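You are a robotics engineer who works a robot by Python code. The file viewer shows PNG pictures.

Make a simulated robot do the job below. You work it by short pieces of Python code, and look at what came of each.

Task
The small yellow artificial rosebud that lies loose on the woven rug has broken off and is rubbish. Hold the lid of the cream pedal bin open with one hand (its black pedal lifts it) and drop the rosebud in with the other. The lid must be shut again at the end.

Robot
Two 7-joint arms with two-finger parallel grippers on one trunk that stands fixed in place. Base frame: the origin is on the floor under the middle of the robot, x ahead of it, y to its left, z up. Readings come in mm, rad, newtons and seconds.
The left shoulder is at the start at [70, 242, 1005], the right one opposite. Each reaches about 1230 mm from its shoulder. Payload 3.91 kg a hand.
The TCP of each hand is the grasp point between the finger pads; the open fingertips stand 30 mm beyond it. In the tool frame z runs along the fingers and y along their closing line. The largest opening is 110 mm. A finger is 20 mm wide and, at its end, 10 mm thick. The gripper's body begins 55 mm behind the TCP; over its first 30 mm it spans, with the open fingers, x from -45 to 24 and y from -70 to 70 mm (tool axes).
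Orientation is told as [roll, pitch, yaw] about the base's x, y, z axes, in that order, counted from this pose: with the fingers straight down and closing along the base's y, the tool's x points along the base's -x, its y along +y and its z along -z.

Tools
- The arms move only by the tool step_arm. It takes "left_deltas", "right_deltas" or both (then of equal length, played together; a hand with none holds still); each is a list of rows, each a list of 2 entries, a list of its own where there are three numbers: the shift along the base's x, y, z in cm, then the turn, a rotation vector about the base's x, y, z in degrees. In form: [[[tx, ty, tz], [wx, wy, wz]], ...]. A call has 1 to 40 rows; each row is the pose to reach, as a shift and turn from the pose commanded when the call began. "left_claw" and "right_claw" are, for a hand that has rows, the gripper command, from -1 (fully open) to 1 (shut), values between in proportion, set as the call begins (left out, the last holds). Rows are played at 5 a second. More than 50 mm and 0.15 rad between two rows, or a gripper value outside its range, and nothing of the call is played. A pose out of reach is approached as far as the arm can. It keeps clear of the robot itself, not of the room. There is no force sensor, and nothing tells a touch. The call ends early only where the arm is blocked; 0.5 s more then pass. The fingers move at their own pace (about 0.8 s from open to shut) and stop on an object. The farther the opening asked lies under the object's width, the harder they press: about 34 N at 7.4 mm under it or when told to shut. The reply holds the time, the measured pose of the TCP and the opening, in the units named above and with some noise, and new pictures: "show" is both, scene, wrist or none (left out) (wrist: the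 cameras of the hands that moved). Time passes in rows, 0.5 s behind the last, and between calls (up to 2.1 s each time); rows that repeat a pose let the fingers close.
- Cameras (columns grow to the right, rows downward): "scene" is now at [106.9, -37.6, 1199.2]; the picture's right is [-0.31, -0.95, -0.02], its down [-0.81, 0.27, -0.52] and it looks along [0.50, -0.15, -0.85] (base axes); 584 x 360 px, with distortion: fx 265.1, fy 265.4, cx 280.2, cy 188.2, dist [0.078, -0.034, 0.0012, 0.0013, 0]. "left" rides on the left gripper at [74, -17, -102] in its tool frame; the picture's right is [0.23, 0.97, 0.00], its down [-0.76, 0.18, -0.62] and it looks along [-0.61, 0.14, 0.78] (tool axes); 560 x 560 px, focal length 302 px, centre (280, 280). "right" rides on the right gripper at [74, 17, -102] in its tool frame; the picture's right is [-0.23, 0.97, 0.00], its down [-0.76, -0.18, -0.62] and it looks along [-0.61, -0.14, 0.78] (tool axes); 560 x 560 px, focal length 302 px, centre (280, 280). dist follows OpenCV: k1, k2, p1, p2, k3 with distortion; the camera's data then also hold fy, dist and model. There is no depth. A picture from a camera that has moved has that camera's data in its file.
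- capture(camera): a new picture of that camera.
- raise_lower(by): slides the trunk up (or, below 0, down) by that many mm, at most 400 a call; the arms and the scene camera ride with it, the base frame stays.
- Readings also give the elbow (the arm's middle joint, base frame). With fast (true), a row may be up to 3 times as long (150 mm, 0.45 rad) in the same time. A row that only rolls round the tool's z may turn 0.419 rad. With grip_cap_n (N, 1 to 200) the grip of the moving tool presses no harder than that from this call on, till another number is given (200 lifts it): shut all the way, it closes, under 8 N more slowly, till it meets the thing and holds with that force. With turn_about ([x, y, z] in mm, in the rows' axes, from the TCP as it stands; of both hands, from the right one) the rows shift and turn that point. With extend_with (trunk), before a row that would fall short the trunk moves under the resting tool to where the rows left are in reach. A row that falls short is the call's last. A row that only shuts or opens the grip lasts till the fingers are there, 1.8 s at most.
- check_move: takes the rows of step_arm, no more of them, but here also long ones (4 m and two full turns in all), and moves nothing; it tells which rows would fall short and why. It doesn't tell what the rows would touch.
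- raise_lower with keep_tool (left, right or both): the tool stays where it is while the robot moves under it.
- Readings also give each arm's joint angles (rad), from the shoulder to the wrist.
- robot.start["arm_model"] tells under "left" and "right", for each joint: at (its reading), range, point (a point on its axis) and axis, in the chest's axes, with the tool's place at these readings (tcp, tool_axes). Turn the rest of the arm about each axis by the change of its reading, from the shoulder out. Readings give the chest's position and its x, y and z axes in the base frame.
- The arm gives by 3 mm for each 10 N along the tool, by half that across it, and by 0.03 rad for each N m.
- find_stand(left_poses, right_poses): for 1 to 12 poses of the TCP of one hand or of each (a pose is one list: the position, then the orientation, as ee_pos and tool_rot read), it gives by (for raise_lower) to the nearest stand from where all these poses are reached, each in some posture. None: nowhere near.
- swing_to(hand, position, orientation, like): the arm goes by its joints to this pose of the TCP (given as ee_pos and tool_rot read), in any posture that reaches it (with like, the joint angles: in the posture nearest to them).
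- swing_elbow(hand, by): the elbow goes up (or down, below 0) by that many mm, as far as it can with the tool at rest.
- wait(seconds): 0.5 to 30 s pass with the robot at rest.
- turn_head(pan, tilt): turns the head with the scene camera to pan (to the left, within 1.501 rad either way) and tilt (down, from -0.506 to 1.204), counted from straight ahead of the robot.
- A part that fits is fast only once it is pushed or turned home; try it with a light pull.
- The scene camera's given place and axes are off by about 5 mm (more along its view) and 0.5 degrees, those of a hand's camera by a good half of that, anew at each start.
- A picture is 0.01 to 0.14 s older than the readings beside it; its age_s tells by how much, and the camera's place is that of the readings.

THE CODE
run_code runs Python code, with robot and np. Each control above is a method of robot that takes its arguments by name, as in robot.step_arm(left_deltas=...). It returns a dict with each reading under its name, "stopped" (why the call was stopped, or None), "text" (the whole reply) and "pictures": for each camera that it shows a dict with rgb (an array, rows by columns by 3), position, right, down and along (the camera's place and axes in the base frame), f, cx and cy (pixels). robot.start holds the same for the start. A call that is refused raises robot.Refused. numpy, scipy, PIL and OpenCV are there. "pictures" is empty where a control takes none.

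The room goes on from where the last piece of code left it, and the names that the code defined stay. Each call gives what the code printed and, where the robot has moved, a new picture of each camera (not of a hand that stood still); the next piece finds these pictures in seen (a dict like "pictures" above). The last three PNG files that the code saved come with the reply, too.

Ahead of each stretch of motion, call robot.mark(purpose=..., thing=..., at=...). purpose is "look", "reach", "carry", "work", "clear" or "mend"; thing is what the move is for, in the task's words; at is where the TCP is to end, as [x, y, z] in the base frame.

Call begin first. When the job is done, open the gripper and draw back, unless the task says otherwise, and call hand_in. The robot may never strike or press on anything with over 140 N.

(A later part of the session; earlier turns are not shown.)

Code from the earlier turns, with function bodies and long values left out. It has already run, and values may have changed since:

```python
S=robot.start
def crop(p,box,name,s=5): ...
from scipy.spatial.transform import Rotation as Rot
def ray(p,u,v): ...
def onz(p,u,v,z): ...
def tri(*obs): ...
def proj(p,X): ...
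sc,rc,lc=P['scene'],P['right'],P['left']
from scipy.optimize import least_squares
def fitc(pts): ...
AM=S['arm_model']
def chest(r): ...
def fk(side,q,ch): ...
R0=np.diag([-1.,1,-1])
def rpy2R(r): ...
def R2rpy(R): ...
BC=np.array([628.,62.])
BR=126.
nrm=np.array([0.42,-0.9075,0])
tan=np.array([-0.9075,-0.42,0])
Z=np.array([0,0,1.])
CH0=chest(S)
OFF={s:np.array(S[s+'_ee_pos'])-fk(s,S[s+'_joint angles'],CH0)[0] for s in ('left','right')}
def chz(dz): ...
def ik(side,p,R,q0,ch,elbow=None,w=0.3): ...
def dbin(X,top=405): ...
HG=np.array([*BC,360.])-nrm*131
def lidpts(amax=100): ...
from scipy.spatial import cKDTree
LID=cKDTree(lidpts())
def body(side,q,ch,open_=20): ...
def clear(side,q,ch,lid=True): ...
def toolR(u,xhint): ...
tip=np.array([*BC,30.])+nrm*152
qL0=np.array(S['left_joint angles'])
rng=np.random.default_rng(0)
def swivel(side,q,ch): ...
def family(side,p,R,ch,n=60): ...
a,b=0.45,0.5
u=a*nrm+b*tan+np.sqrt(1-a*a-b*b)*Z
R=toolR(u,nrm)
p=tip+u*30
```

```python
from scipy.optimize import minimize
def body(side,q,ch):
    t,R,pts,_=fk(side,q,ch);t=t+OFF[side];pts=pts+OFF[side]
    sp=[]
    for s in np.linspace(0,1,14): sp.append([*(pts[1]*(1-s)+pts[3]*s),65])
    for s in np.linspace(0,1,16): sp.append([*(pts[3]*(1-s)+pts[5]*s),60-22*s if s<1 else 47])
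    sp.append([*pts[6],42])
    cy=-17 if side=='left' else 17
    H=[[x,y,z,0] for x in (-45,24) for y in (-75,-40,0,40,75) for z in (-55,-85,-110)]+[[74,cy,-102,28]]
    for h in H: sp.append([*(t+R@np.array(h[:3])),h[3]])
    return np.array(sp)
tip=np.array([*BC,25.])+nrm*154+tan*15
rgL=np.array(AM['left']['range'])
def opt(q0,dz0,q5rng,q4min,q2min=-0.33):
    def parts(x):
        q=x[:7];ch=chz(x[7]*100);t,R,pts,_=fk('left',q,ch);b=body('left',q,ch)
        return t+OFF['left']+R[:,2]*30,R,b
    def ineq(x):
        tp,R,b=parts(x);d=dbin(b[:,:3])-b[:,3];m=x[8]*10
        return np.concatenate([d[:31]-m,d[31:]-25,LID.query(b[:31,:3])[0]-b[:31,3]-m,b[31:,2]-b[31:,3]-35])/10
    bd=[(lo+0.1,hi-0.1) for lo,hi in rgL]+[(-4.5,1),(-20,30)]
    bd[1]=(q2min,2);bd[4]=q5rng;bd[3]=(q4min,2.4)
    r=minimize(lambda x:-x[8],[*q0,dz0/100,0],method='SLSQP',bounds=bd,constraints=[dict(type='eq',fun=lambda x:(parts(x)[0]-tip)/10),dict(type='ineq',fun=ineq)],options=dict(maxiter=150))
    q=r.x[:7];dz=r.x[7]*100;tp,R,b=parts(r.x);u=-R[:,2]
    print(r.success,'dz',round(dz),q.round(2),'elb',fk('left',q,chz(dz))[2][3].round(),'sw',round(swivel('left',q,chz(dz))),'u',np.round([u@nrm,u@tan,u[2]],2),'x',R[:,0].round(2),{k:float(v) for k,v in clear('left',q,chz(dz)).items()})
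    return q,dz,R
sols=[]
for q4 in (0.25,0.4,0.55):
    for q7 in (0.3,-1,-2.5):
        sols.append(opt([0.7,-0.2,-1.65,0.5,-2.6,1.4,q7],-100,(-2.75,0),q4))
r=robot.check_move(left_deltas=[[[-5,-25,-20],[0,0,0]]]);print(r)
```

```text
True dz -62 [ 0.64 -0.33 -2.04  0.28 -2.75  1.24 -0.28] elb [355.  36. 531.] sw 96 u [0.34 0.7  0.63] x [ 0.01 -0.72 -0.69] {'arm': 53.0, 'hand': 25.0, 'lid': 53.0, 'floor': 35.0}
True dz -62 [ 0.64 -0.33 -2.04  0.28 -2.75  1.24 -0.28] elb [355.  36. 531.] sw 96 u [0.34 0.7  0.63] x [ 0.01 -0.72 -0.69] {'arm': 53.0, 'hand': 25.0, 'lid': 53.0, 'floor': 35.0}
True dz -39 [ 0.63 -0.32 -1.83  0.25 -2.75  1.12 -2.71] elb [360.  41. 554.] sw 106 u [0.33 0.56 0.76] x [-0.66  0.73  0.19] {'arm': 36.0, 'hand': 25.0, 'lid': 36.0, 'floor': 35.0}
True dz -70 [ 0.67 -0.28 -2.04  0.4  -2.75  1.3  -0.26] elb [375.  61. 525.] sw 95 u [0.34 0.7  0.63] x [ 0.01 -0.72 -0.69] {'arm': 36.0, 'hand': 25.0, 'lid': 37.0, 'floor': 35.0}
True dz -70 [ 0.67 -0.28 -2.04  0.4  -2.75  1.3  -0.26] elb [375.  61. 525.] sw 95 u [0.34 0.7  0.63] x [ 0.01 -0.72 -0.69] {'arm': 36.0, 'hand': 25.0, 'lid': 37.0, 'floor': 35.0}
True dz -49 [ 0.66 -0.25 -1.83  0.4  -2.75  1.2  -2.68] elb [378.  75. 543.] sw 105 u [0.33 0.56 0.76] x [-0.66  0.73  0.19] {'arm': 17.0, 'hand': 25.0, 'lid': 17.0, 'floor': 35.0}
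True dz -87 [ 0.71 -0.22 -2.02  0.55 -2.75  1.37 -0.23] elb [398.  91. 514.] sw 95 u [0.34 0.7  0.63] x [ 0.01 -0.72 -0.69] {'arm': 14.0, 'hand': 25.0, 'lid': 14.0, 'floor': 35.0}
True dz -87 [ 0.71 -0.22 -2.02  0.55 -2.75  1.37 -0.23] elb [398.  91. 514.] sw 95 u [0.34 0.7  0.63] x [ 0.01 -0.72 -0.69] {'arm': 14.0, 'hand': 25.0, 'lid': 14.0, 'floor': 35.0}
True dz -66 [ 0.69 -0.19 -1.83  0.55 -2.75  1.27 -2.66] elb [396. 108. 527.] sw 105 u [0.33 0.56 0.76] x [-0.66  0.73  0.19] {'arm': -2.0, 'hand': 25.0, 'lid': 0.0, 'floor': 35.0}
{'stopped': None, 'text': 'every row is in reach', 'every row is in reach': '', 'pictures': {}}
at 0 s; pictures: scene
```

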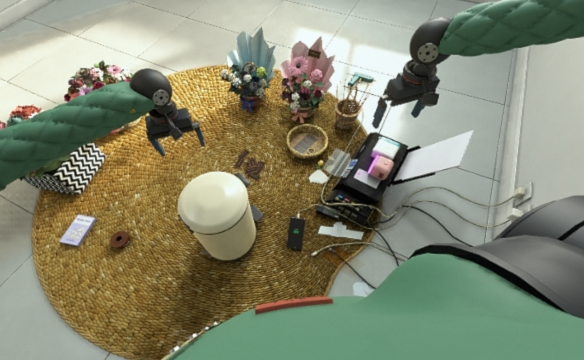

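```python
def pathinfo(side,q0,q1,ch,n=25,verbose=False):
    T=[];cl=[];E=[]
    for s in np.linspace(0,1,n):
        q=q0*(1-s)+q1*s;t,R,pts,_=fk(side,q,ch);t=t+OFF[side];b=body(side,q,ch)
        b=np.vstack([b,[*(t+30*R[:,2]),15]])
        T.append(t);cl.append((dbin(b[:,:3])-b[:,3]).min());E.append(pts[3])
        if verbose: print(round(s,2),t.round(),R[:,2].round(2),pts[3].round(),pts[5].round(),cl[-1].round())
    T=np.array(T);d=T[-1]-T[0];s=np.clip((T-T[0])@d/(d@d),0,1)
    return dict(dev=np.linalg.norm(T-T[0]-s[:,None]*d,axis=1).max().round(),sink=(min(T[0,2],T[-1,2])-T[:,2].min()).round(),clear=np.min(cl).round())
def fl(d): return {k:float(v) for k,v in d.items()}
for dz in (-130,-180):
 for a,b in ((0.45,0.5),(0.45,0.6),(0.55,0.5)):
  for roll in (0,30,60):
    u=a*nrm+b*tan+np.sqrt(1-a*a-b*b)*Z;R=toolR(u,nrm*np.cos(np.radians(roll))+(Z-tan)/1.41*np.sin(np.radians(roll)));p=tip+u*30
    rg=np.array(AM['left']['range']);AM['left']['range'][1][0]=-0.36
    q,e=ik('left',p,R,np.array([0.3,-0.3,-0.5,0.8,2.2,1.4,0]),chz(dz),np.array([100,-400,300]))
    AM['left']['range'][1][0]=rg[1,0]
    qB=q.copy();qB[4]-=np.pi;qB[5]*=-1;qB[6]=(q[6]+2*np.pi)%(2*np.pi)-np.pi
    print(dz,a,b,roll,round(e,1),q.round(2),fk('left',q,chz(dz))[2][3].round(),fl(clear('left',q,chz(dz))))
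    print('      A',fl(pathinfo('left',qL0,q,chz(0))),'B',qB[4:].round(2),fl(pathinfo('left',qL0,qB,chz(0))))
```

```text
-130 0.45 0.5 0 0.0 [ 0.35 -0.3  -0.58  0.72  2.38  1.44 -0.14] [275.  64. 406.] {'arm': 54.0, 'hand': 26.0, 'lid': 73.0, 'floor': 37.0}
      A {'dev': 285.0, 'sink': 0.0, 'clear': -3.0} B [-0.77 -1.44  3.01] {'dev': 343.0, 'sink': 0.0, 'clear': -3.0}
-130 0.45 0.5 30 0.0 [ 0.35 -0.3  -0.58  0.72  2.38  1.44  0.46] [275.  64. 406.] {'arm': 54.0, 'hand': 4.0, 'lid': 73.0, 'floor': 37.0}
      A {'dev': 285.0, 'sink': 0.0, 'clear': -3.0} B [-0.77 -1.44 -2.68] {'dev': 343.0, 'sink': 0.0, 'clear': -3.0}
-130 0.45 0.5 60 0.0 [ 0.35 -0.3  -0.58  0.72  2.38  1.44  1.02] [275.  64. 406.] {'arm': 54.0, 'hand': 16.0, 'lid': 73.0, 'floor': 29.0}
      A {'dev': 285.0, 'sink': 0.0, 'clear': -14.0} B [-0.77 -1.44 -2.12] {'dev': 343.0, 'sink': 0.0, 'clear': -3.0}
-130 0.45 0.6 0 0.0 [ 0.35 -0.3  -0.63  0.68  2.28  1.43 -0.  ] [272.  62. 406.] {'arm': 67.0, 'hand': 28.0, 'lid': 87.0, 'floor': 23.0}
      A {'dev': 280.0, 'sink': 0.0, 'clear': -8.0} B [-0.86 -1.43  3.14] {'dev': 337.0, 'sink': 0.0, 'clear': -8.0}
-130 0.45 0.6 30 0.0 [ 0.35 -0.3  -0.63  0.68  2.28  1.43  0.58] [272.  62. 406.] {'arm': 67.0, 'hand': 11.0, 'lid': 87.0, 'floor': 21.0}
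      A {'dev': 280.0, 'sink': 0.0, 'clear': -8.0} B [-0.86 -1.43 -2.56] {'dev': 337.0, 'sink': 0.0, 'clear': -8.0}
-130 0.45 0.6 60 0.0 [ 0.35 -0.3  -0.63  0.68  2.28  1.43  1.11] [272.  62. 406.] {'arm': 67.0, 'hand': 22.0, 'lid': 87.0, 'floor': 16.0}
      A {'dev': 280.0, 'sink': 0.0, 'clear': -8.0} B [-0.86 -1.43 -2.03] {'dev': 337.0, 'sink': 0.0, 'clear': -8.0}
-130 0.55 0.5 0 0.1 [ 0.49 -0.3  -0.86  0.51  2.63  1.54  0.04] [331.  56. 438.] {'arm': 43.0, 'hand': 38.0, 'lid': 48.0, 'floor': 26.0}
      A {'dev': 273.0, 'sink': 0.0, 'clear': -2.0} B [-0.51 -1.54 -3.1 ] {'dev': 343.0, 'sink': 0.0, 'clear': -2.0}
-130 0.55 0.5 30 0.1 [ 0.49 -0.3  -0.86  0.51  2.63  1.54  0.67] [331.  56. 438.] {'arm': 43.0, 'hand': 19.0, 'lid': 48.0, 'floor': 26.0}
      A {'dev': 273.0, 'sink': 0.0, 'clear': -2.0} B [-0.51 -1.54 -2.47] {'dev': 343.0, 'sink': 0.0, 'clear': -2.0}
-130 0.55 0.5 60 0.1 [ 0.49 -0.3  -0.86  0.51  2.63  1.54  1.23] [331.  56. 438.] {'arm': 43.0, 'hand': 29.0, 'lid': 48.0, 'floor': 17.0}
      A {'dev': 273.0, 'sink': 0.0, 'clear': -2.0} B [-0.51 -1.54 -1.91] {'dev': 343.0, 'sink': 0.0, 'clear': -2.0}
-180 0.45 0.5 0 0.0 [ 0.28 -0.3  -0.52  0.92  2.31  1.52 -0.26] [242.  65. 343.] {'arm': 62.0, 'hand': 26.0, 'lid': 101.0, 'floor': 37.0}
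      A {'dev': 299.0, 'sink': 0.0, 'clear': -12.0} B [-0.83 -1.52  2.88] {'dev': 345.0, 'sink': 0.0, 'clear': 14.0}
-180 0.45 0.5 30 0.0 [ 0.28 -0.3  -0.52  0.92  2.31  1.52  0.33] [242.  65. 343.] {'arm': 62.0, 'hand': 4.0, 'lid': 101.0, 'floor': 37.0}
      A {'dev': 299.0, 'sink': 0.0, 'clear': -2.0} B [-0.83 -1.52 -2.81] {'dev': 345.0, 'sink': 0.0, 'clear': 4.0}
-180 0.45 0.5 60 0.0 [ 0.28 -0.3  -0.52  0.92  2.31  1.52  0.9 ] [242.  65. 343.] {'arm': 62.0, 'hand': 16.0, 'lid': 101.0, 'floor': 29.0}
      A {'dev': 299.0, 'sink': 0.0, 'clear': -13.0} B [-0.83 -1.52 -2.24] {'dev': 345.0, 'sink': 0.0, 'clear': 0.0}
-180 0.45 0.6 0 0.0 [ 0.27 -0.3  -0.56  0.89  2.19  1.49 -0.14] [235.  64. 340.] {'arm': 76.0, 'hand': 28.0, 'lid': 119.0, 'floor': 23.0}
      A {'dev': 295.0, 'sink': 0.0, 'clear': -7.0} B [-0.95 -1.49  3.  ] {'dev': 338.0, 'sink': 0.0, 'clear': 14.0}
-180 0.45 0.6 30 0.0 [ 0.27 -0.3  -0.56  0.89  2.19  1.49  0.44] [235.  64. 340.] {'arm': 76.0, 'hand': 11.0, 'lid': 119.0, 'floor': 21.0}
      A {'dev': 295.0, 'sink': 0.0, 'clear': 1.0} B [-0.95 -1.49 -2.7 ] {'dev': 338.0, 'sink': 0.0, 'clear': 6.0}
-180 0.45 0.6 60 0.0 [ 0.27 -0.3  -0.56  0.89  2.19  1.49  0.97] [235.  64. 340.] {'arm': 76.0, 'hand': 22.0, 'lid': 119.0, 'floor': 16.0}
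      A {'dev': 295.0, 'sink': 0.0, 'clear': -8.0} B [-0.95 -1.49 -2.17] {'dev': 338.0, 'sink': 0.0, 'clear': 4.0}
-180 0.55 0.5 0 0.0 [ 0.36 -0.3  -0.63  0.78  2.36  1.62 -0.14] [280.  62. 359.] {'arm': 58.0, 'hand': 38.0, 'lid': 89.0, 'floor': 26.0}
      A {'dev': 287.0, 'sink': 0.0, 'clear': 3.0} B [-0.78 -1.62  3.  ] {'dev': 347.0, 'sink': 0.0, 'clear': 14.0}
-180 0.55 0.5 30 0.0 [ 0.36 -0.3  -0.63  0.78  2.36  1.62  0.49] [280.  62. 359.] {'arm': 58.0, 'hand': 19.0, 'lid': 89.0, 'floor': 26.0}
      A {'dev': 287.0, 'sink': 0.0, 'clear': 10.0} B [-0.78 -1.62 -2.65] {'dev': 347.0, 'sink': 0.0, 'clear': 14.0}
-180 0.55 0.5 60 0.0 [ 0.36 -0.3  -0.63  0.78  2.36  1.62  1.05] [280.  62. 359.] {'arm': 58.0, 'hand': 29.0, 'lid': 89.0, 'floor': 17.0}
      A {'dev': 287.0, 'sink': 0.0, 'clear': -4.0} B [-0.78 -1.62 -2.09] {'dev': 347.0, 'sink': 0.0, 'clear': 13.0}
at 0 s; pictures: none, as the robot has not moved
```

```python
def opt2(q0,dz0,q4min,op,sg,q2min=-0.33,toff=15):
    tp0=np.array([*BC,22.])+nrm*154+tan*toff
    def parts(x):
        q=x[:7];ch=chz(x[7]*100);t,R,pts,_=fk('left',q,ch);b=body('left',q,ch);t=t+OFF['left']
        h=op/2+5 if op>0 else 0
        return t+R[:,2]*28+R[:,1]*sg*h,R,b,t+R[:,2]*28-R[:,1]*sg*h
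    def ineq(x):
        tp,R,b,ot=parts(x);d=dbin(b[:,:3])-b[:,3];m=x[8]*10
        return np.concatenate([d[:31]-m,d[31:]-22,LID.query(b[:31,:3])[0]-b[:31,3]-m,b[31:,2]-b[31:,3]-32,[ot[2]-tp[2]-0.12*op,b[-1,2]-110]])/10
    bd=[(lo+0.1,hi-0.1) for lo,hi in rgL]+[(-4.5,1),(-20,30)]
    bd[1]=(q2min,2);bd[4]=(-2.75,0);bd[3]=(q4min,2.4)
    r=minimize(lambda x:-x[8],[*q0,dz0/100,0],method='SLSQP',bounds=bd,constraints=[dict(type='eq',fun=lambda x:(parts(x)[0]-tp0)/10),dict(type='ineq',fun=ineq)],options=dict(maxiter=150))
    q=r.x[:7];dz=r.x[7]*100;tp,R,b,ot=parts(r.x);u=-R[:,2]
    print(op,sg,r.success,'dz',round(dz),q.round(2),'elb',fk('left',q,chz(dz))[2][3].round(),'wr',fk('left',q,chz(dz))[2][5].round(),'u',np.round([u@nrm,u@tan,u[2]],2),'x',R[:,0].round(2),fl(clear('left',q,chz(dz))))
    return q,dz,R
for q4 in (0.3,0.5):
  for op,sg in ((0,1),(110,1),(110,-1),(60,1)):
    for q7 in (1.2,-2.2):
        opt2([0.7,-0.2,-1.85,0.5,-2.6,1.4,q7],-80,q4,op,sg)
```

```text
0 1 True dz -108 [ 0.69 -0.31 -1.49  0.3  -2.75  1.42  1.23] elb [391.  42. 509.] wr [ 670. -213.  181.] u [0.55 0.32 0.77] x [0.97 0.13 0.19] {'arm': 7.0, 'hand': 22.0, 'lid': 10.0, 'floor': 32.0}
0 1 True dz -129 [ 0.7  -0.32 -1.46  0.3  -2.75  1.51 -2.22] elb [397.  38. 495.] wr [ 682. -221.  175.] u [0.6  0.29 0.74] x [-1.    0.05  0.04] {'arm': 6.0, 'hand': 22.0, 'lid': 7.0, 'floor': 32.0}
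110 1 True dz -88 [ 0.67 -0.33 -1.9   0.31 -2.75  1.62  1.36] elb [373.  34. 518.] wr [ 609. -227.  163.] u [0.65 0.6  0.46] x [ 0.93 -0.1   0.36] {'arm': 40.0, 'hand': 22.0, 'lid': 41.0, 'floor': 32.0}
110 1 False dz 46 [ 0.42 -0.06 -1.22  0.6  -2.59  0.69 -2.7 ] elb [301. 178. 565.] wr [550. -81. 216.] u [-0.17  0.01  0.98] x [-0.93  0.35 -0.14] {'arm': -2.0, 'hand': -15.0, 'lid': 11.0, 'floor': 81.0}
110 -1 True dz -42 [ 0.7  -0.28 -1.83  0.3  -2.11  1.25 -0.55] elb [394.  61. 568.] wr [ 657. -176.  214.] u [0.45 0.05 0.89] x [ 0.05 -0.9  -0.44] {'arm': -8.0, 'hand': 22.0, 'lid': -5.0, 'floor': 82.0}
110 -1 True dz -46 [ 0.66 -0.33 -2.42  0.34 -2.75  1.38 -2.24] elb [359.  44. 545.] wr [ 545. -194.  146.] u [0.25 0.9  0.35] x [-0.64  0.77  0.02] {'arm': 57.0, 'hand': 22.0, 'lid': 57.0, 'floor': 36.0}
60 1 True dz -111 [ 0.69 -0.32 -1.65  0.3  -2.75  1.59  1.26] elb [388.  36. 507.] wr [ 654. -225.  173.] u [0.67 0.42 0.61] x [0.97 0.06 0.23] {'arm': 19.0, 'hand': 22.0, 'lid': 22.0, 'floor': 32.0}
60 1 True dz -239 [ 0.67 -0.21 -0.68  0.59 -2.59  1.91 -2.9 ] elb [418. 109. 372.] wr [ 813. -133.  183.] u [ 0.37 -0.53  0.76] x [-0.71  0.29  0.64] {'arm': -95.0, 'hand': 22.0, 'lid': -32.0, 'floor': 52.0}
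0 1 True dz -128 [ 0.69 -0.22 -1.49  0.5  -2.75  1.53  1.26] elb [403.  88. 479.] wr [ 670. -213.  181.] u [0.55 0.32 0.77] x [0.97 0.13 0.19] {'arm': -17.0, 'hand': 22.0, 'lid': -16.0, 'floor': 32.0}
0 1 True dz -149 [ 0.7  -0.23 -1.46  0.5  -2.75  1.61 -2.19] elb [408.  83. 463.] wr [ 682. -221.  175.] u [0.6  0.29 0.74] x [-1.    0.05  0.04] {'arm': -18.0, 'hand': 22.0, 'lid': -17.0, 'floor': 32.0}
110 1 True dz -106 [ 0.71 -0.25 -1.88  0.5  -2.75  1.72  1.39] elb [399.  76. 501.] wr [ 609. -227.  163.] u [0.65 0.6  0.46] x [ 0.93 -0.1   0.36] {'arm': 12.0, 'hand': 22.0, 'lid': 15.0, 'floor': 32.0}
110 1 True dz -391 [ 1.52 -0.17 -2.47  1.2  -0.85  1.26 -2.9 ] elb [597. 127. 559.] wr [ 746. -188.  199.] u [ 0.48 -0.29  0.82] x [-0.56  0.61  0.56] {'arm': -55.0, 'hand': 44.0, 'lid': -55.0, 'floor': 64.0}
110 -1 True dz -60 [ 0.58 -0.2  -1.21  0.5  -2.75  1.43 -0.59] elb [370. 103. 515.] wr [ 657. -176.  214.] u [0.45 0.05 0.89] x [ 0.05 -0.9  -0.44] {'arm': -14.0, 'hand': 22.0, 'lid': -13.0, 'floor': 82.0}
110 -1 True dz -65 [ 0.74 -0.3  -2.47  0.5  -2.72  1.46 -2.25] elb [393.  62. 544.] wr [ 542. -196.  141.] u [0.23 0.92 0.33] x [-0.61  0.79  0.07] {'arm': 35.0, 'hand': 22.0, 'lid': 36.0, 'floor': 32.0}
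60 1 True dz -130 [ 0.71 -0.23 -1.64  0.5  -2.75  1.69  1.29] elb [406.  81. 481.] wr [ 654. -225.  173.] u [0.67 0.42 0.61] x [0.97 0.06 0.23] {'arm': -8.0, 'hand': 22.0, 'lid': -7.0, 'floor': 32.0}
60 1 True dz -399 [ 1.52 -0.15 -2.47  1.16 -0.83  1.3  -2.9 ] elb [600. 140. 549.] wr [ 770. -169.  194.] u [ 0.49 -0.32  0.81] x [-0.59  0.57  0.57] {'arm': -63.0, 'hand': 33.0, 'lid': -56.0, 'floor': 59.0}
at 0 s; pictures: none, as the robot has not moved
```

```python
def opt3(q0,dz0,q4min,q2min=-0.34,toff=18,zt=25):
    tp0=np.array([*BC,zt])+nrm*155+tan*toff
    def parts(x):
        q=x[:7];ch=chz(x[7]*100);t,R,pts,_=fk('left',q,ch);b=body('left',q,ch);t=t+OFF['left']
        return t+R[:,2]*28,R,b
    def ineq(x):
        tp,R,b=parts(x);d=dbin(b[:,:3])-b[:,3];m=x[8]*10
        return np.concatenate([d[:31]-m,d[31:]-20,LID.query(b[:31,:3])[0]-b[:31,3]-m,b[31:,2]-b[31:,3]-30,[b[-1,2]-80]])/10
    bd=[(lo+0.1,hi-0.1) for lo,hi in rgL]+[(-4.5,1),(-20,30)]
    bd[1]=(q2min,2);bd[4]=(-2.76,0);bd[3]=(q4min,2.4)
    r=minimize(lambda x:-x[8],[*q0,dz0/100,0],method='SLSQP',bounds=bd,constraints=[dict(type='eq',fun=lambda x:(parts(x)[0]-tp0)/10),dict(type='ineq',fun=ineq)],options=dict(maxiter=150))
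    q=r.x[:7];dz=r.x[7]*100;tp,R,b=parts(r.x);u=-R[:,2]
    print(r.success,'dz',round(dz),q.round(2),'elb',fk('left',q,chz(dz))[2][3].round(),'wr',fk('left',q,chz(dz))[2][5].round(),'u',np.round([u@nrm,u@tan,u[2]],2),'x',R[:,0].round(2),'cam',b[-1,:3].round(),fl(clear('left',q,chz(dz))))
    p=tp-R[:,2]*28
    dp=(p-[0,0,dz]-np.array(S['left_ee_pos']))/10;rv=Rot.from_matrix(R@rpy2R(S['left_tool_rot']).T).as_rotvec(degrees=True)
    print('   ',robot.check_move(left_deltas=[[[-8,-30,-5],(rv*0.4).tolist()],[dp.tolist(),rv.tolist()]])['text'])
    return q,dz,R,p
sols=[opt3([0.66,-0.3,-2.1,0.35,-2.7,1.25,q7],-60,0.35) for q7 in (-2.8,-2.1,-1.3,-0.4,0.5,1.4,2.2,2.8)]
```

```text
True dz -30 [ 0.64 -0.27 -2.    0.35 -2.76  1.09 -2.57] elb [364.  66. 555.] wr [ 576. -183.  175.] u [0.23 0.64 0.73] x [-0.61  0.79  0.11] cam [558. -97. 117.] {'arm': 33.0, 'hand': 20.0, 'lid': 34.0, 'floor': 30.0}
    left hand would fall short: row 2 (row 2: the arm would meet the robot's body; short by 3.0 mm and 0.0 rad; the last pose is in reach with the trunk moved by -100.0 mm; with extend_with the robot looks for a place from which the rows are in reach)
True dz -85 [ 0.67 -0.3  -1.77  0.35 -2.76  1.35 -2.3 ] elb [378.  50. 518.] wr [ 617. -219.  169.] u [0.46 0.54 0.7 ] x [-0.91  0.42 -0.  ] cam [ 566. -150.  104.] {'arm': 27.0, 'hand': 20.0, 'lid': 28.0, 'floor': 30.0}
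    every row is in reach
True dz -87 [ 0.67 -0.3  -1.74  0.35 -2.76  1.36 -1.75] elb [379.  50. 516.] wr [ 622. -219.  171.] u [0.47 0.52 0.71] x [-0.93 -0.01 -0.37] cam [ 577. -184.   80.] {'arm': 25.0, 'hand': 20.0, 'lid': 26.0, 'floor': 30.0}
    every row is in reach
True dz -36 [ 0.64 -0.28 -2.11  0.35 -2.76  1.12 -0.05] elb [361.  61. 549.] wr [ 561. -186.  162.] u [0.22 0.71 0.67] x [ 0.08 -0.83 -0.55] cam [ 625. -216.   80.] {'arm': 42.0, 'hand': 20.0, 'lid': 44.0, 'floor': 30.0}
    left hand would fall short: row 2 (row 2: the arm would meet the robot's body; short by 4.0 mm and 0.017 rad; the last pose is in reach with the trunk moved by -100.0 mm; with extend_with the robot looks for a place from which the rows are in reach)
True dz -36 [ 0.64 -0.28 -2.11  0.35 -2.76  1.12 -0.05] elb [361.  61. 549.] wr [ 561. -186.  162.] u [0.22 0.71 0.67] x [ 0.08 -0.83 -0.55] cam [ 625. -216.   80.] {'arm': 42.0, 'hand': 20.0, 'lid': 44.0, 'floor': 30.0}
    left hand would fall short: row 2 (row 2: the arm would meet the robot's body; short by 4.0 mm and 0.017 rad; the last pose is in reach with the trunk moved by -100.0 mm; with extend_with the robot looks for a place from which the rows are in reach)
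True dz -86 [ 0.67 -0.29 -1.65  0.35 -2.76  1.36  1.32] elb [383.  53. 519.] wr [ 637. -214.  180.] u [0.48 0.45 0.75] x [0.96 0.04 0.29] cam [ 717. -151.  155.] {'arm': 16.0, 'hand': 20.0, 'lid': 17.0, 'floor': 30.0}
    left hand would fall short: row 2 (row 2: joint 7 at its end (1 is at the shoulder); short by 386.0 mm and 1.641 rad; the last pose is in reach with the trunk moved by -100.0 mm; with extend_with the robot looks for a place from which the rows are in reach)
True dz -78 [ 0.65 -0.32 -2.19  0.35 -2.76  1.32  2.44] elb [360.  44. 514.] wr [ 554. -212.  130.] u [0.31 0.79 0.52] x [0.36 0.38 0.85] cam [ 615. -127.  156.] {'arm': 57.0, 'hand': 20.0, 'lid': 59.0, 'floor': 30.0}
    left hand would fall short: row 2 (row 2: joint 3, 7 at its end (1 is at the shoulder); short by 218.0 mm and 0.733 rad; the last pose is in reach with the trunk moved by -100.0 mm; with extend_with the robot looks for a place from which the rows are in reach)
True dz -78 [ 0.65 -0.32 -2.19  0.35 -2.76  1.32  2.44] elb [360.  44. 514.] wr [ 554. -212.  130.] u [0.31 0.79 0.52] x [0.36 0.38 0.85] cam [ 615. -127.  156.] {'arm': 57.0, 'hand': 20.0, 'lid': 59.0, 'floor': 30.0}
    left hand would fall short: row 2 (row 2: joint 3, 7 at its end (1 is at the shoulder); short by 218.0 mm and 0.733 rad; the last pose is in reach with the trunk moved by -100.0 mm; with extend_with the robot looks for a place from which the rows are in reach)
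at 0 s; pictures: scene
```

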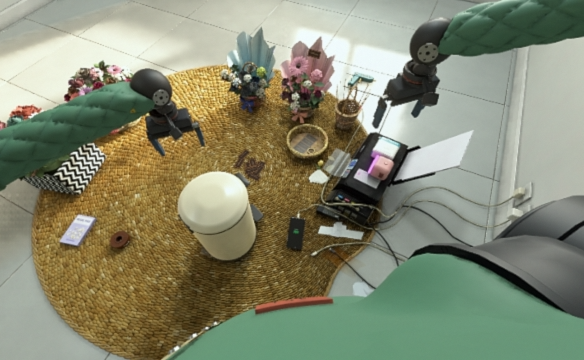

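```python
def tp_ray(u,v,side='right'):
    s=1 if side=='right' else -1
    o=np.array([74,17*s,-102.]);d=np.array([-0.61,-0.14*s,0.78])+(u-280)/302*np.array([-0.23*s,0.97,0])+(v-280)/302*np.array([-0.76,-0.18*s,-0.62]);return o,d
for uv in [(55,382),(522,312),(5,462),(558,390),(37,402)]:
    o,d=tp_ray(*uv);print(uv,(o+d*(24-o[0])/d[0]).round(),(o+d*(-55-o[2])/d[2]).round())
RL0=rpy2R(S['left_tool_rot']);pL0=np.array(S['left_ee_pos'])
def pedalR(a,b,roll=0):
    u=a*nrm+b*tan+np.sqrt(1-a*a-b*b)*Z
    return toolR(u,Z)@Rot.from_euler('z',roll,degrees=True).as_matrix()
def leftrows(p,R,dz,n=8):
    # yaw positively first, tilt on the way
    u=-R[:,2];ax=np.cross(Z,u);tv=ax/np.linalg.norm(ax)*np.arccos(u[2])
    Ry=Rot.from_rotvec(-tv).as_matrix()@R@RL0.T;yaw=np.arctan2(Ry[1,0],Ry[0,0])%(2*np.pi)
    rows=[]
    for s in np.linspace(0,1,n+1)[1:]:
        Rs=Rot.from_rotvec(tv*s)*Rot.from_rotvec([0,0,yaw*s])
        d=(p-[0,0,dz]-pL0)*np.array([s,min(1,s*1.6),s*s])
        rows.append([(d/10).tolist(),Rs.as_rotvec(degrees=True).tolist()])
    return rows,yaw
tp0=np.array([*BC,25])+nrm*155+tan*18
for a,b in ((0.31,0.79),(0.38,0.75),(0.38,0.68),(0.45,0.72)):
    R=pedalR(a,b);p=tp0-R[:,2]*28
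    for dz in (-50,-70,-90,-110,-130):
        rows,yaw=leftrows(p,R,dz)
        q,e=ik('left',p,R,np.array([0.65,-0.32,-2.19,0.35,-2.7,1.32,2.44]),chz(dz))
        print(a,b,dz,round(np.degrees(yaw)),round(e,1),q.round(2),fl(clear('left',q,chz(dz))),robot.check_move(left_deltas=rows)['text'][:130])
```

```text
(55, 382) [ 24. -49. -61.] [ 17. -59. -55.]
(522, 312) [ 24.  52. -61.] [ 16.  58. -55.]
(5, 462) [ 24. -49. -78.] [ -25. -114.  -55.]
(558, 390) [ 24.  48. -77.] [-19.  75. -55.]
(37, 402) [ 24. -51. -66.] [  9. -71. -55.]
0.31 0.79 -50 226 14.3 [ 0.61 -0.34 -2.16  0.25 -2.8   1.24  2.43] {'arm': 70.0, 'hand': 13.0, 'lid': 71.0, 'floor': 41.0} left hand would fall short: row 7, 8 (row 7: joint 3, 7 at its end (1 is at the shoulder); short by 26.0 mm and 1.449 rad; the las
0.31 0.79 -70 226 1.4 [ 0.62 -0.34 -2.15  0.28 -2.8   1.28  2.42] {'arm': 68.0, 'hand': 19.0, 'lid': 69.0, 'floor': 32.0} left hand would fall short: row 7, 8 (row 7: joint 7 at its end (1 is at the shoulder); short by 24.0 mm and 1.431 rad; the last p
0.31 0.79 -90 226 0.0 [ 0.71 -0.27 -2.21  0.49 -2.73  1.38  2.47] {'arm': 33.0, 'hand': 19.0, 'lid': 34.0, 'floor': 31.0} left hand would fall short: row 7, 8 (row 7: joint 3, 7 at its end (1 is at the shoulder); short by 23.0 mm and 1.414 rad; another
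0.31 0.79 -110 226 0.0 [ 0.76 -0.23 -2.2   0.63 -2.72  1.45  2.49] {'arm': 11.0, 'hand': 19.0, 'lid': 3.0, 'floor': 31.0} left hand would fall short: row 7, 8 (row 7: joint 7 at its end (1 is at the shoulder); short by 22.0 mm and 1.396 rad; another po
0.31 0.79 -130 226 0.0 [ 0.81 -0.19 -2.19  0.74 -2.71  1.51  2.5 ] {'arm': -7.0, 'hand': 19.0, 'lid': -24.0, 'floor': 31.0} left hand would fall short: row 7, 8 (row 7: joint 3, 7 at its end (1 is at the shoulder); short by 20.0 mm and 1.361 rad; another
0.38 0.75 -50 232 21.9 [ 0.61 -0.34 -2.08  0.25 -2.8   1.27  2.43] {'arm': 67.0, 'hand': 18.0, 'lid': 67.0, 'floor': 47.0} left hand would fall short: row 7, 8 (row 7: joint 7 at its end (1 is at the shoulder); short by 25.0 mm and 1.431 rad; the last p
0.38 0.75 -70 232 9.2 [ 0.63 -0.34 -2.07  0.27 -2.8   1.31  2.43] {'arm': 65.0, 'hand': 23.0, 'lid': 65.0, 'floor': 38.0} left hand would fall short: row 7, 8 (row 7: joint 7 at its end (1 is at the shoulder); short by 24.0 mm and 1.414 rad; the last p
0.38 0.75 -90 232 0.0 [ 0.68 -0.32 -2.17  0.37 -2.68  1.37  2.45] {'arm': 49.0, 'hand': 27.0, 'lid': 50.0, 'floor': 32.0} left hand would fall short: row 7, 8 (row 7: joint 7 at its end (1 is at the shoulder); short by 23.0 mm and 1.396 rad; the last p
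0.38 0.75 -110 232 0.0 [ 0.74 -0.26 -2.16  0.55 -2.68  1.46  2.49] {'arm': 19.0, 'hand': 27.0, 'lid': 18.0, 'floor': 32.0} left hand would fall short: row 7, 8 (row 7: joint 3, 7 at its end (1 is at the shoulder); short by 22.0 mm and 1.361 rad; another
0.38 0.75 -130 232 0.0 [ 0.79 -0.21 -2.15  0.67 -2.67  1.52  2.51] {'arm': -2.0, 'hand': 27.0, 'lid': -13.0, 'floor': 32.0} left hand would fall short: row 7, 8 (row 7: joint 3, 7 at its end (1 is at the shoulder); short by 20.0 mm and 1.344 rad; another
0.38 0.68 -50 234 12.5 [ 0.62 -0.34 -1.96  0.24 -2.8   1.23  2.39] {'arm': 59.0, 'hand': 19.0, 'lid': 60.0, 'floor': 50.0} left hand would fall short: row 7, 8 (row 7: joint 7 at its end (1 is at the shoulder); short by 25.0 mm and 1.414 rad; the last p
0.38 0.68 -70 234 0.0 [ 0.64 -0.34 -2.    0.26 -2.75  1.26  2.39] {'arm': 56.0, 'hand': 24.0, 'lid': 56.0, 'floor': 42.0} left hand would fall short: row 7, 8 (row 7: joint 7 at its end (1 is at the shoulder); short by 24.0 mm and 1.396 rad; the last p
0.38 0.68 -90 234 0.0 [ 0.73 -0.26 -2.11  0.5  -2.63  1.37  2.46] {'arm': 18.0, 'hand': 24.0, 'lid': 19.0, 'floor': 42.0} left hand would fall short: row 7, 8 (row 7: joint 7 at its end (1 is at the shoulder); short by 22.0 mm and 1.379 rad; another po
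0.38 0.68 -110 234 0.0 [ 0.77 -0.21 -2.1   0.64 -2.62  1.44  2.49] {'arm': -4.0, 'hand': 24.0, 'lid': -6.0, 'floor': 42.0} left hand would fall short: row 7, 8 (row 7: joint 7 at its end (1 is at the shoulder); short by 21.0 mm and 1.361 rad; another po
0.38 0.68 -130 234 0.0 [ 0.81 -0.17 -2.09  0.74 -2.62  1.49  2.5 ] {'arm': -20.0, 'hand': 24.0, 'lid': -30.0, 'floor': 42.0} left hand would fall short: row 7, 8 (row 7: joint 7 at its end (1 is at the shoulder); short by 19.0 mm and 1.344 rad; another po
0.45 0.72 -50 237 32.9 [ 0.61 -0.34 -2.02  0.26 -2.8   1.32  2.46] {'arm': 65.0, 'hand': 22.0, 'lid': 65.0, 'floor': 53.0} left hand would fall short: row 7, 8 (row 7: joint 3, 7 at its end (1 is at the shoulder); short by 26.0 mm and 1.396 rad; the las
0.45 0.72 -70 237 20.3 [ 0.63 -0.34 -2.01  0.27 -2.8   1.36  2.45] {'arm': 62.0, 'hand': 27.0, 'lid': 63.0, 'floor': 44.0} left hand would fall short: row 7, 8 (row 7: joint 7 at its end (1 is at the shoulder); short by 23.0 mm and 1.379 rad; the last p
0.45 0.72 -90 237 8.0 [ 0.64 -0.34 -2.    0.29 -2.8   1.4   2.44] {'arm': 59.0, 'hand': 32.0, 'lid': 60.0, 'floor': 36.0} left hand would fall short: row 7, 8 (row 7: joint 7 at its end (1 is at the shoulder); short by 22.0 mm and 1.361 rad; the last p
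0.45 0.72 -110 237 0.0 [ 0.7  -0.32 -2.14  0.4  -2.65  1.46  2.48] {'arm': 41.0, 'hand': 36.0, 'lid': 43.0, 'floor': 31.0} left hand would fall short: row 7, 8 (row 7: joint 7 at its end (1 is at the shoulder); short by 20.0 mm and 1.344 rad; the last p
0.45 0.72 -130 237 0.0 [ 0.76 -0.26 -2.12  0.57 -2.64  1.54  2.51] {'arm': 13.0, 'hand': 36.0, 'lid': 10.0, 'floor': 31.0} left hand would fall short: row 7, 8 (row 7: joint 7 at its end (1 is at the shoulder); short by 19.0 mm and 1.326 rad; another po
at 0 s; pictures: scene
```

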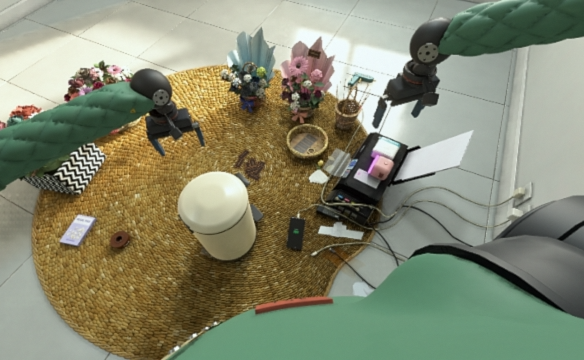

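```python
HW=58
def body(side,q,ch):
    t,R,pts,_=fk(side,q,ch);t=t+OFF[side];pts=pts+OFF[side]
    sp=[]
    for s in np.linspace(0,1,14): sp.append([*(pts[1]*(1-s)+pts[3]*s),65])
    for s in np.linspace(0,1,16): sp.append([*(pts[3]*(1-s)+pts[5]*s),60-22*s if s<1 else 47])
    sp.append([*pts[6],42])
    cy=-17 if side=='left' else 17
    H=[[x,y,z,0] for x in (-45,24) for y in (-HW,-30,0,30,HW) for z in (-55,-85,-110)]+[[74,cy,-102,28]]
    for h in H: sp.append([*(t+R@np.array(h[:3])),h[3]])
    return np.array(sp)
sols=[opt3([0.66,-0.3,-2.1,0.35,-2.7,1.25,q7],-60,0.35) for q7 in (-2.8,-2.1,-1.3,-0.4,2.4)]
def unwrap(rows):
    prev=np.zeros(3);out=[]
    for d,w in rows:
        w=np.array(w,float);n=np.linalg.norm(w)
        if n>1e-6:
            alt=w-w/n*360
            if np.linalg.norm(alt-prev)<np.linalg.norm(w-prev): w=alt
        prev=w;out.append([d,w.tolist()])
    return out
for a,b in ((0.31,0.79),(0.38,0.75),(0.25,0.8)):
    R=pedalR(a,b);p=tp0-R[:,2]*28
    for dz in (-50,-65,-80,-95,-110):
        rows,yaw=leftrows(p,R,dz)
        q,e=ik('left',p,R,np.array([0.65,-0.32,-2.19,0.35,-2.7,1.32,2.44]),chz(dz))
        print(a,b,dz,round(e,1),q.round(2),fl(clear('left',q,chz(dz))),robot.check_move(left_deltas=unwrap(rows))['text'][:130])
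```

```text
True dz -31 [ 0.64 -0.29 -2.29  0.35 -2.76  1.1  -2.31] elb [355.  61. 550.] wr [ 540. -176.  150.] u [0.14 0.78 0.61] x [-0.57  0.82  0.  ] cam [542. -90.  91.] {'arm': 51.0, 'hand': 20.0, 'lid': 52.0, 'floor': 30.0}
    left hand would fall short: row 2 (row 2: the arm would meet the robot's body; short by 6.0 mm and 0.017 rad; the last pose is in reach with the trunk moved by -100.0 mm; with extend_with the robot looks for a place from which the rows are in reach)
True dz -31 [ 0.64 -0.29 -2.29  0.35 -2.76  1.1  -2.31] elb [355.  61. 550.] wr [ 540. -176.  150.] u [0.14 0.78 0.61] x [-0.57  0.82  0.  ] cam [542. -90.  91.] {'arm': 51.0, 'hand': 20.0, 'lid': 52.0, 'floor': 30.0}
    left hand would fall short: row 2 (row 2: the arm would meet the robot's body; short by 6.0 mm and 0.017 rad; the last pose is in reach with the trunk moved by -100.0 mm; with extend_with the robot looks for a place from which the rows are in reach)
True dz -31 [ 0.64 -0.29 -2.29  0.35 -2.76  1.1  -2.31] elb [355.  61. 550.] wr [ 540. -176.  150.] u [0.14 0.78 0.61] x [-0.57  0.82 -0.  ] cam [542. -90.  91.] {'arm': 51.0, 'hand': 20.0, 'lid': 52.0, 'floor': 30.0}
    left hand would fall short: row 2 (row 2: the arm would meet the robot's body; short by 6.0 mm and 0.017 rad; the last pose is in reach with the trunk moved by -100.0 mm; with extend_with the robot looks for a place from which the rows are in reach)
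True dz -34 [ 0.64 -0.29 -2.24  0.35 -2.76  1.11  0.13] elb [356.  60. 549.] wr [ 546. -180.  152.] u [0.16 0.76 0.63] x [ 0.15 -0.86 -0.49] cam [ 620. -214.   80.] {'arm': 49.0, 'hand': 20.0, 'lid': 50.0, 'floor': 30.0}
    left hand would fall short: row 2 (row 2: the arm would meet the robot's body; short by 5.0 mm and 0.017 rad; the last pose is in reach with the trunk moved by -100.0 mm; with extend_with the robot looks for a place from which the rows are in reach)
True dz -63 [ 0.65 -0.31 -2.28  0.35 -2.76  1.25  2.44] elb [355.  49. 524.] wr [ 541. -199.  130.] u [0.23 0.82 0.52] x [0.4  0.34 0.85] cam [ 611. -120.  156.] {'arm': 59.0, 'hand': 20.0, 'lid': 61.0, 'floor': 30.0}
    left hand would fall short: row 2 (row 2: joint 3, 7 at its end (1 is at the shoulder); short by 226.0 mm and 0.75 rad; the last pose is in reach with the trunk moved by -100.0 mm; with extend_with the robot looks for a place from which the rows are in reach)
0.31 0.79 -50 14.3 [ 0.61 -0.34 -2.16  0.25 -2.8   1.24  2.43] {'arm': 70.0, 'hand': 21.0, 'lid': 71.0, 'floor': 41.0} left hand would fall short: row 8 (row 8: the arm would meet the robot's body; short by 31.0 mm and 0.175 rad; the last pose is in
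0.31 0.79 -65 4.6 [ 0.62 -0.34 -2.16  0.27 -2.8   1.27  2.42] {'arm': 69.0, 'hand': 25.0, 'lid': 69.0, 'floor': 34.0} left hand would fall short: row 8 (row 8: the arm would meet the robot's body; short by 18.0 mm and 0.07 rad; the last pose is in 
0.31 0.79 -80 0.0 [ 0.67 -0.3  -2.22  0.4  -2.73  1.34  2.45] {'arm': 49.0, 'hand': 27.0, 'lid': 51.0, 'floor': 31.0} left hand would fall short: row 8 (row 8: the arm would meet the robot's body; short by 6.0 mm and 0.017 rad; the last pose is in 
0.31 0.79 -95 0.0 [ 0.72 -0.26 -2.21  0.53 -2.72  1.4   2.47] {'arm': 27.0, 'hand': 27.0, 'lid': 27.0, 'floor': 31.0} every row is in reach
0.31 0.79 -110 0.0 [ 0.76 -0.23 -2.2   0.63 -2.72  1.45  2.49] {'arm': 11.0, 'hand': 27.0, 'lid': 3.0, 'floor': 31.0} every row is in reach
0.38 0.75 -50 21.9 [ 0.61 -0.34 -2.08  0.25 -2.8   1.27  2.43] {'arm': 67.0, 'hand': 24.0, 'lid': 67.0, 'floor': 47.0} left hand would fall short: row 8 (row 8: the arm would meet the robot's body; short by 42.0 mm and 0.227 rad; the last pose is in
0.38 0.75 -65 12.3 [ 0.62 -0.34 -2.07  0.27 -2.8   1.3   2.43] {'arm': 65.0, 'hand': 28.0, 'lid': 65.0, 'floor': 41.0} left hand would fall short: row 8 (row 8: the arm would meet the robot's body; short by 29.0 mm and 0.175 rad; the last pose is in
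0.38 0.75 -80 2.9 [ 0.63 -0.34 -2.06  0.28 -2.8   1.33  2.42] {'arm': 63.0, 'hand': 33.0, 'lid': 64.0, 'floor': 34.0} left hand would fall short: row 8 (row 8: the arm would meet the robot's body; short by 16.0 mm and 0.087 rad; the last pose is in
0.38 0.75 -95 0.0 [ 0.7  -0.3  -2.17  0.43 -2.68  1.4   2.46] {'arm': 40.0, 'hand': 34.0, 'lid': 42.0, 'floor': 32.0} left hand would fall short: row 8 (row 8: the arm would meet the robot's body; short by 4.0 mm and 0.017 rad; the last pose is in 
0.38 0.75 -110 0.0 [ 0.74 -0.26 -2.16  0.55 -2.68  1.46  2.49] {'arm': 19.0, 'hand': 34.0, 'lid': 18.0, 'floor': 32.0} every row is in reach
0.25 0.8 -50 4.7 [ 0.6  -0.34 -2.2   0.25 -2.8   1.19  2.41] {'arm': 71.0, 'hand': 19.0, 'lid': 72.0, 'floor': 36.0} left hand would fall short: row 8 (row 8: the arm would meet the robot's body; short by 19.0 mm and 0.07 rad; the last pose is in 
0.25 0.8 -65 0.0 [ 0.66 -0.3  -2.24  0.39 -2.75  1.27  2.44] {'arm': 51.0, 'hand': 21.0, 'lid': 53.0, 'floor': 33.0} left hand would fall short: row 8 (row 8: the arm would meet the robot's body; short by 6.0 mm and 0.017 rad; the last pose is in 
0.25 0.8 -80 0.0 [ 0.71 -0.25 -2.23  0.53 -2.75  1.34  2.46] {'arm': 29.0, 'hand': 21.0, 'lid': 29.0, 'floor': 33.0} every row is in reach
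0.25 0.8 -95 0.0 [ 0.75 -0.22 -2.22  0.63 -2.75  1.39  2.47] {'arm': 13.0, 'hand': 21.0, 'lid': 5.0, 'floor': 33.0} every row is in reach
0.25 0.8 -110 0.0 [ 0.79 -0.19 -2.22  0.72 -2.74  1.43  2.48] {'arm': -1.0, 'hand': 21.0, 'lid': -15.0, 'floor': 33.0} every row is in reach
at 0 s; pictures: scene
```

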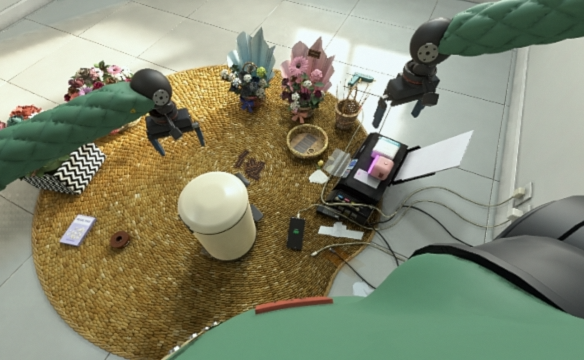

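```python
from scipy.interpolate import CubicSpline
from scipy.spatial.transform import Slerp
cur=S
def pose(side,r=None):
    r=r or cur;return np.array(r[side+'_ee_pos'],float),rpy2R(r[side+'_tool_rot'])
def sample(side,wps,vmax=42,wmax=0.125,n=None,start=None):
    p0,R0_=start or pose(side)
    Ps=np.array([p0]+[w[0] for w in wps],float);Rs=Rot.from_matrix([R0_]+[w[1] for w in wps])
    seg=[max(np.linalg.norm(Ps[i+1]-Ps[i])/vmax,(Rs[i+1]*Rs[i].inv()).magnitude()/wmax,1e-3) for i in range(len(wps))]
    T=np.r_[0,np.cumsum(seg)];cs=CubicSpline(T,Ps,bc_type='natural');sl=Slerp(T,Rs)
    n=n or int(np.ceil(T[-1]))+2
    w=np.ones(n)
    if n>=4: w[0]=0.5;w[-1]=0.35;w[-2]=0.75
    s=np.minimum(np.cumsum(w)/w.sum()*T[-1],T[-1])
    return [(cs(t),sl(t).as_matrix()) for t in s],(p0,R0_)
def torows(path,st): return unwrap([[((p-st[0])/10).tolist(),Rot.from_matrix(R@st[1].T).as_rotvec(degrees=True).tolist()] for p,R in path])
def rows(side,wps,**k): return torows(*sample(side,wps,**k))
def rep(r):
    global cur;cur=r
    print('stopped',r['stopped'],'t',r['t'],'chest',r['chest position'])
    for s in ('left','right'): print(s,r[s+'_ee_pos'],r[s+'_tool_rot'],r[s+'_opening'],r[s+'_joint angles'],r[s+'_elbow'])
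    return r
def claw(mm): return 1-2*mm/110
bud=np.array([875,-497,28.])
Rg=rpy2R([0,-0.3,-0.55])
ppre=bud+[0,0,12]-Rg[:,2]*125
print(ppre)
st=(pose('right')[0],pose('right')[1])
print(robot.check_move(right_deltas=rows('right',[(ppre+[0,0,200],Rg),(bud+[0,0,205],Rg)]))['text'])
robot.mark(purpose='reach',thing='yellow rosebud',at=ppre.round().tolist())
rep(robot.raise_lower(by=-210,keep_tool='left'))
rw=rows('right',[(ppre,Rg)])
print(robot.check_move(right_deltas=rw+rows('right',[(bud+[0,0,5],Rg)])[-1:])['text'])
rep(robot.step_arm(right_deltas=rw,right_claw=claw(60)))
```

```text
[ 843.50772213 -477.69192026  159.41706114]
right hand would fall short: row 7, 8, 9, 10, 11, 12, 13, 14, 15, 16 (row 7: joint 1, 2 at its end (1 is at the shoulder); short by 14.0 mm and 0.017 rad; another posture of the arm reaches the last pose; with extend_with the robot looks for a place from which the rows are in reach)
stopped None t 3.5 chest [-5.7, -12.4, 799.6]
left [710.6, 93.1, 592.9] [0.003, -0.005, 0.0] 110.0 [1.285, 0.663, -1.258, 1.911, -1.733, 1.758, -1.944] [503.9, 549.6, 682.0]
right [540.8, -506.8, 465.5] [0.006, -0.003, 0.003] 109.7 [-0.632, 1.888, 0.168, 2.159, 1.518, -1.038, 0.728] [200.9, -753.3, 917.2]
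right hand would fall short: row 8, 9, 10, 11, 12, 13, 14 (row 8: joint 1, 2 at its end (1 is at the shoulder); short by 37.0 mm and 0.052 rad; another posture of the arm reaches the last pose; with extend_with the robot looks for a place from which the rows are in reach)
stopped None t 6.6 chest [-3.2, -11.4, 796.2]
left [710.9, 90.4, 593.2] [0.003, -0.005, 0.0] 110.0 [1.29, 0.661, -1.257, 1.916, -1.73, 1.763, -1.937] [502.7, 546.4, 679.5]
right [713.6, -489.0, 295.0] [-0.015, -0.169, -0.304] 60.5 [-1.155, 2.571, 0.084, 1.742, 1.62, -0.291, 1.272] [500.9, -531.6, 947.0]
at 7 s; pictures: scene, right
```

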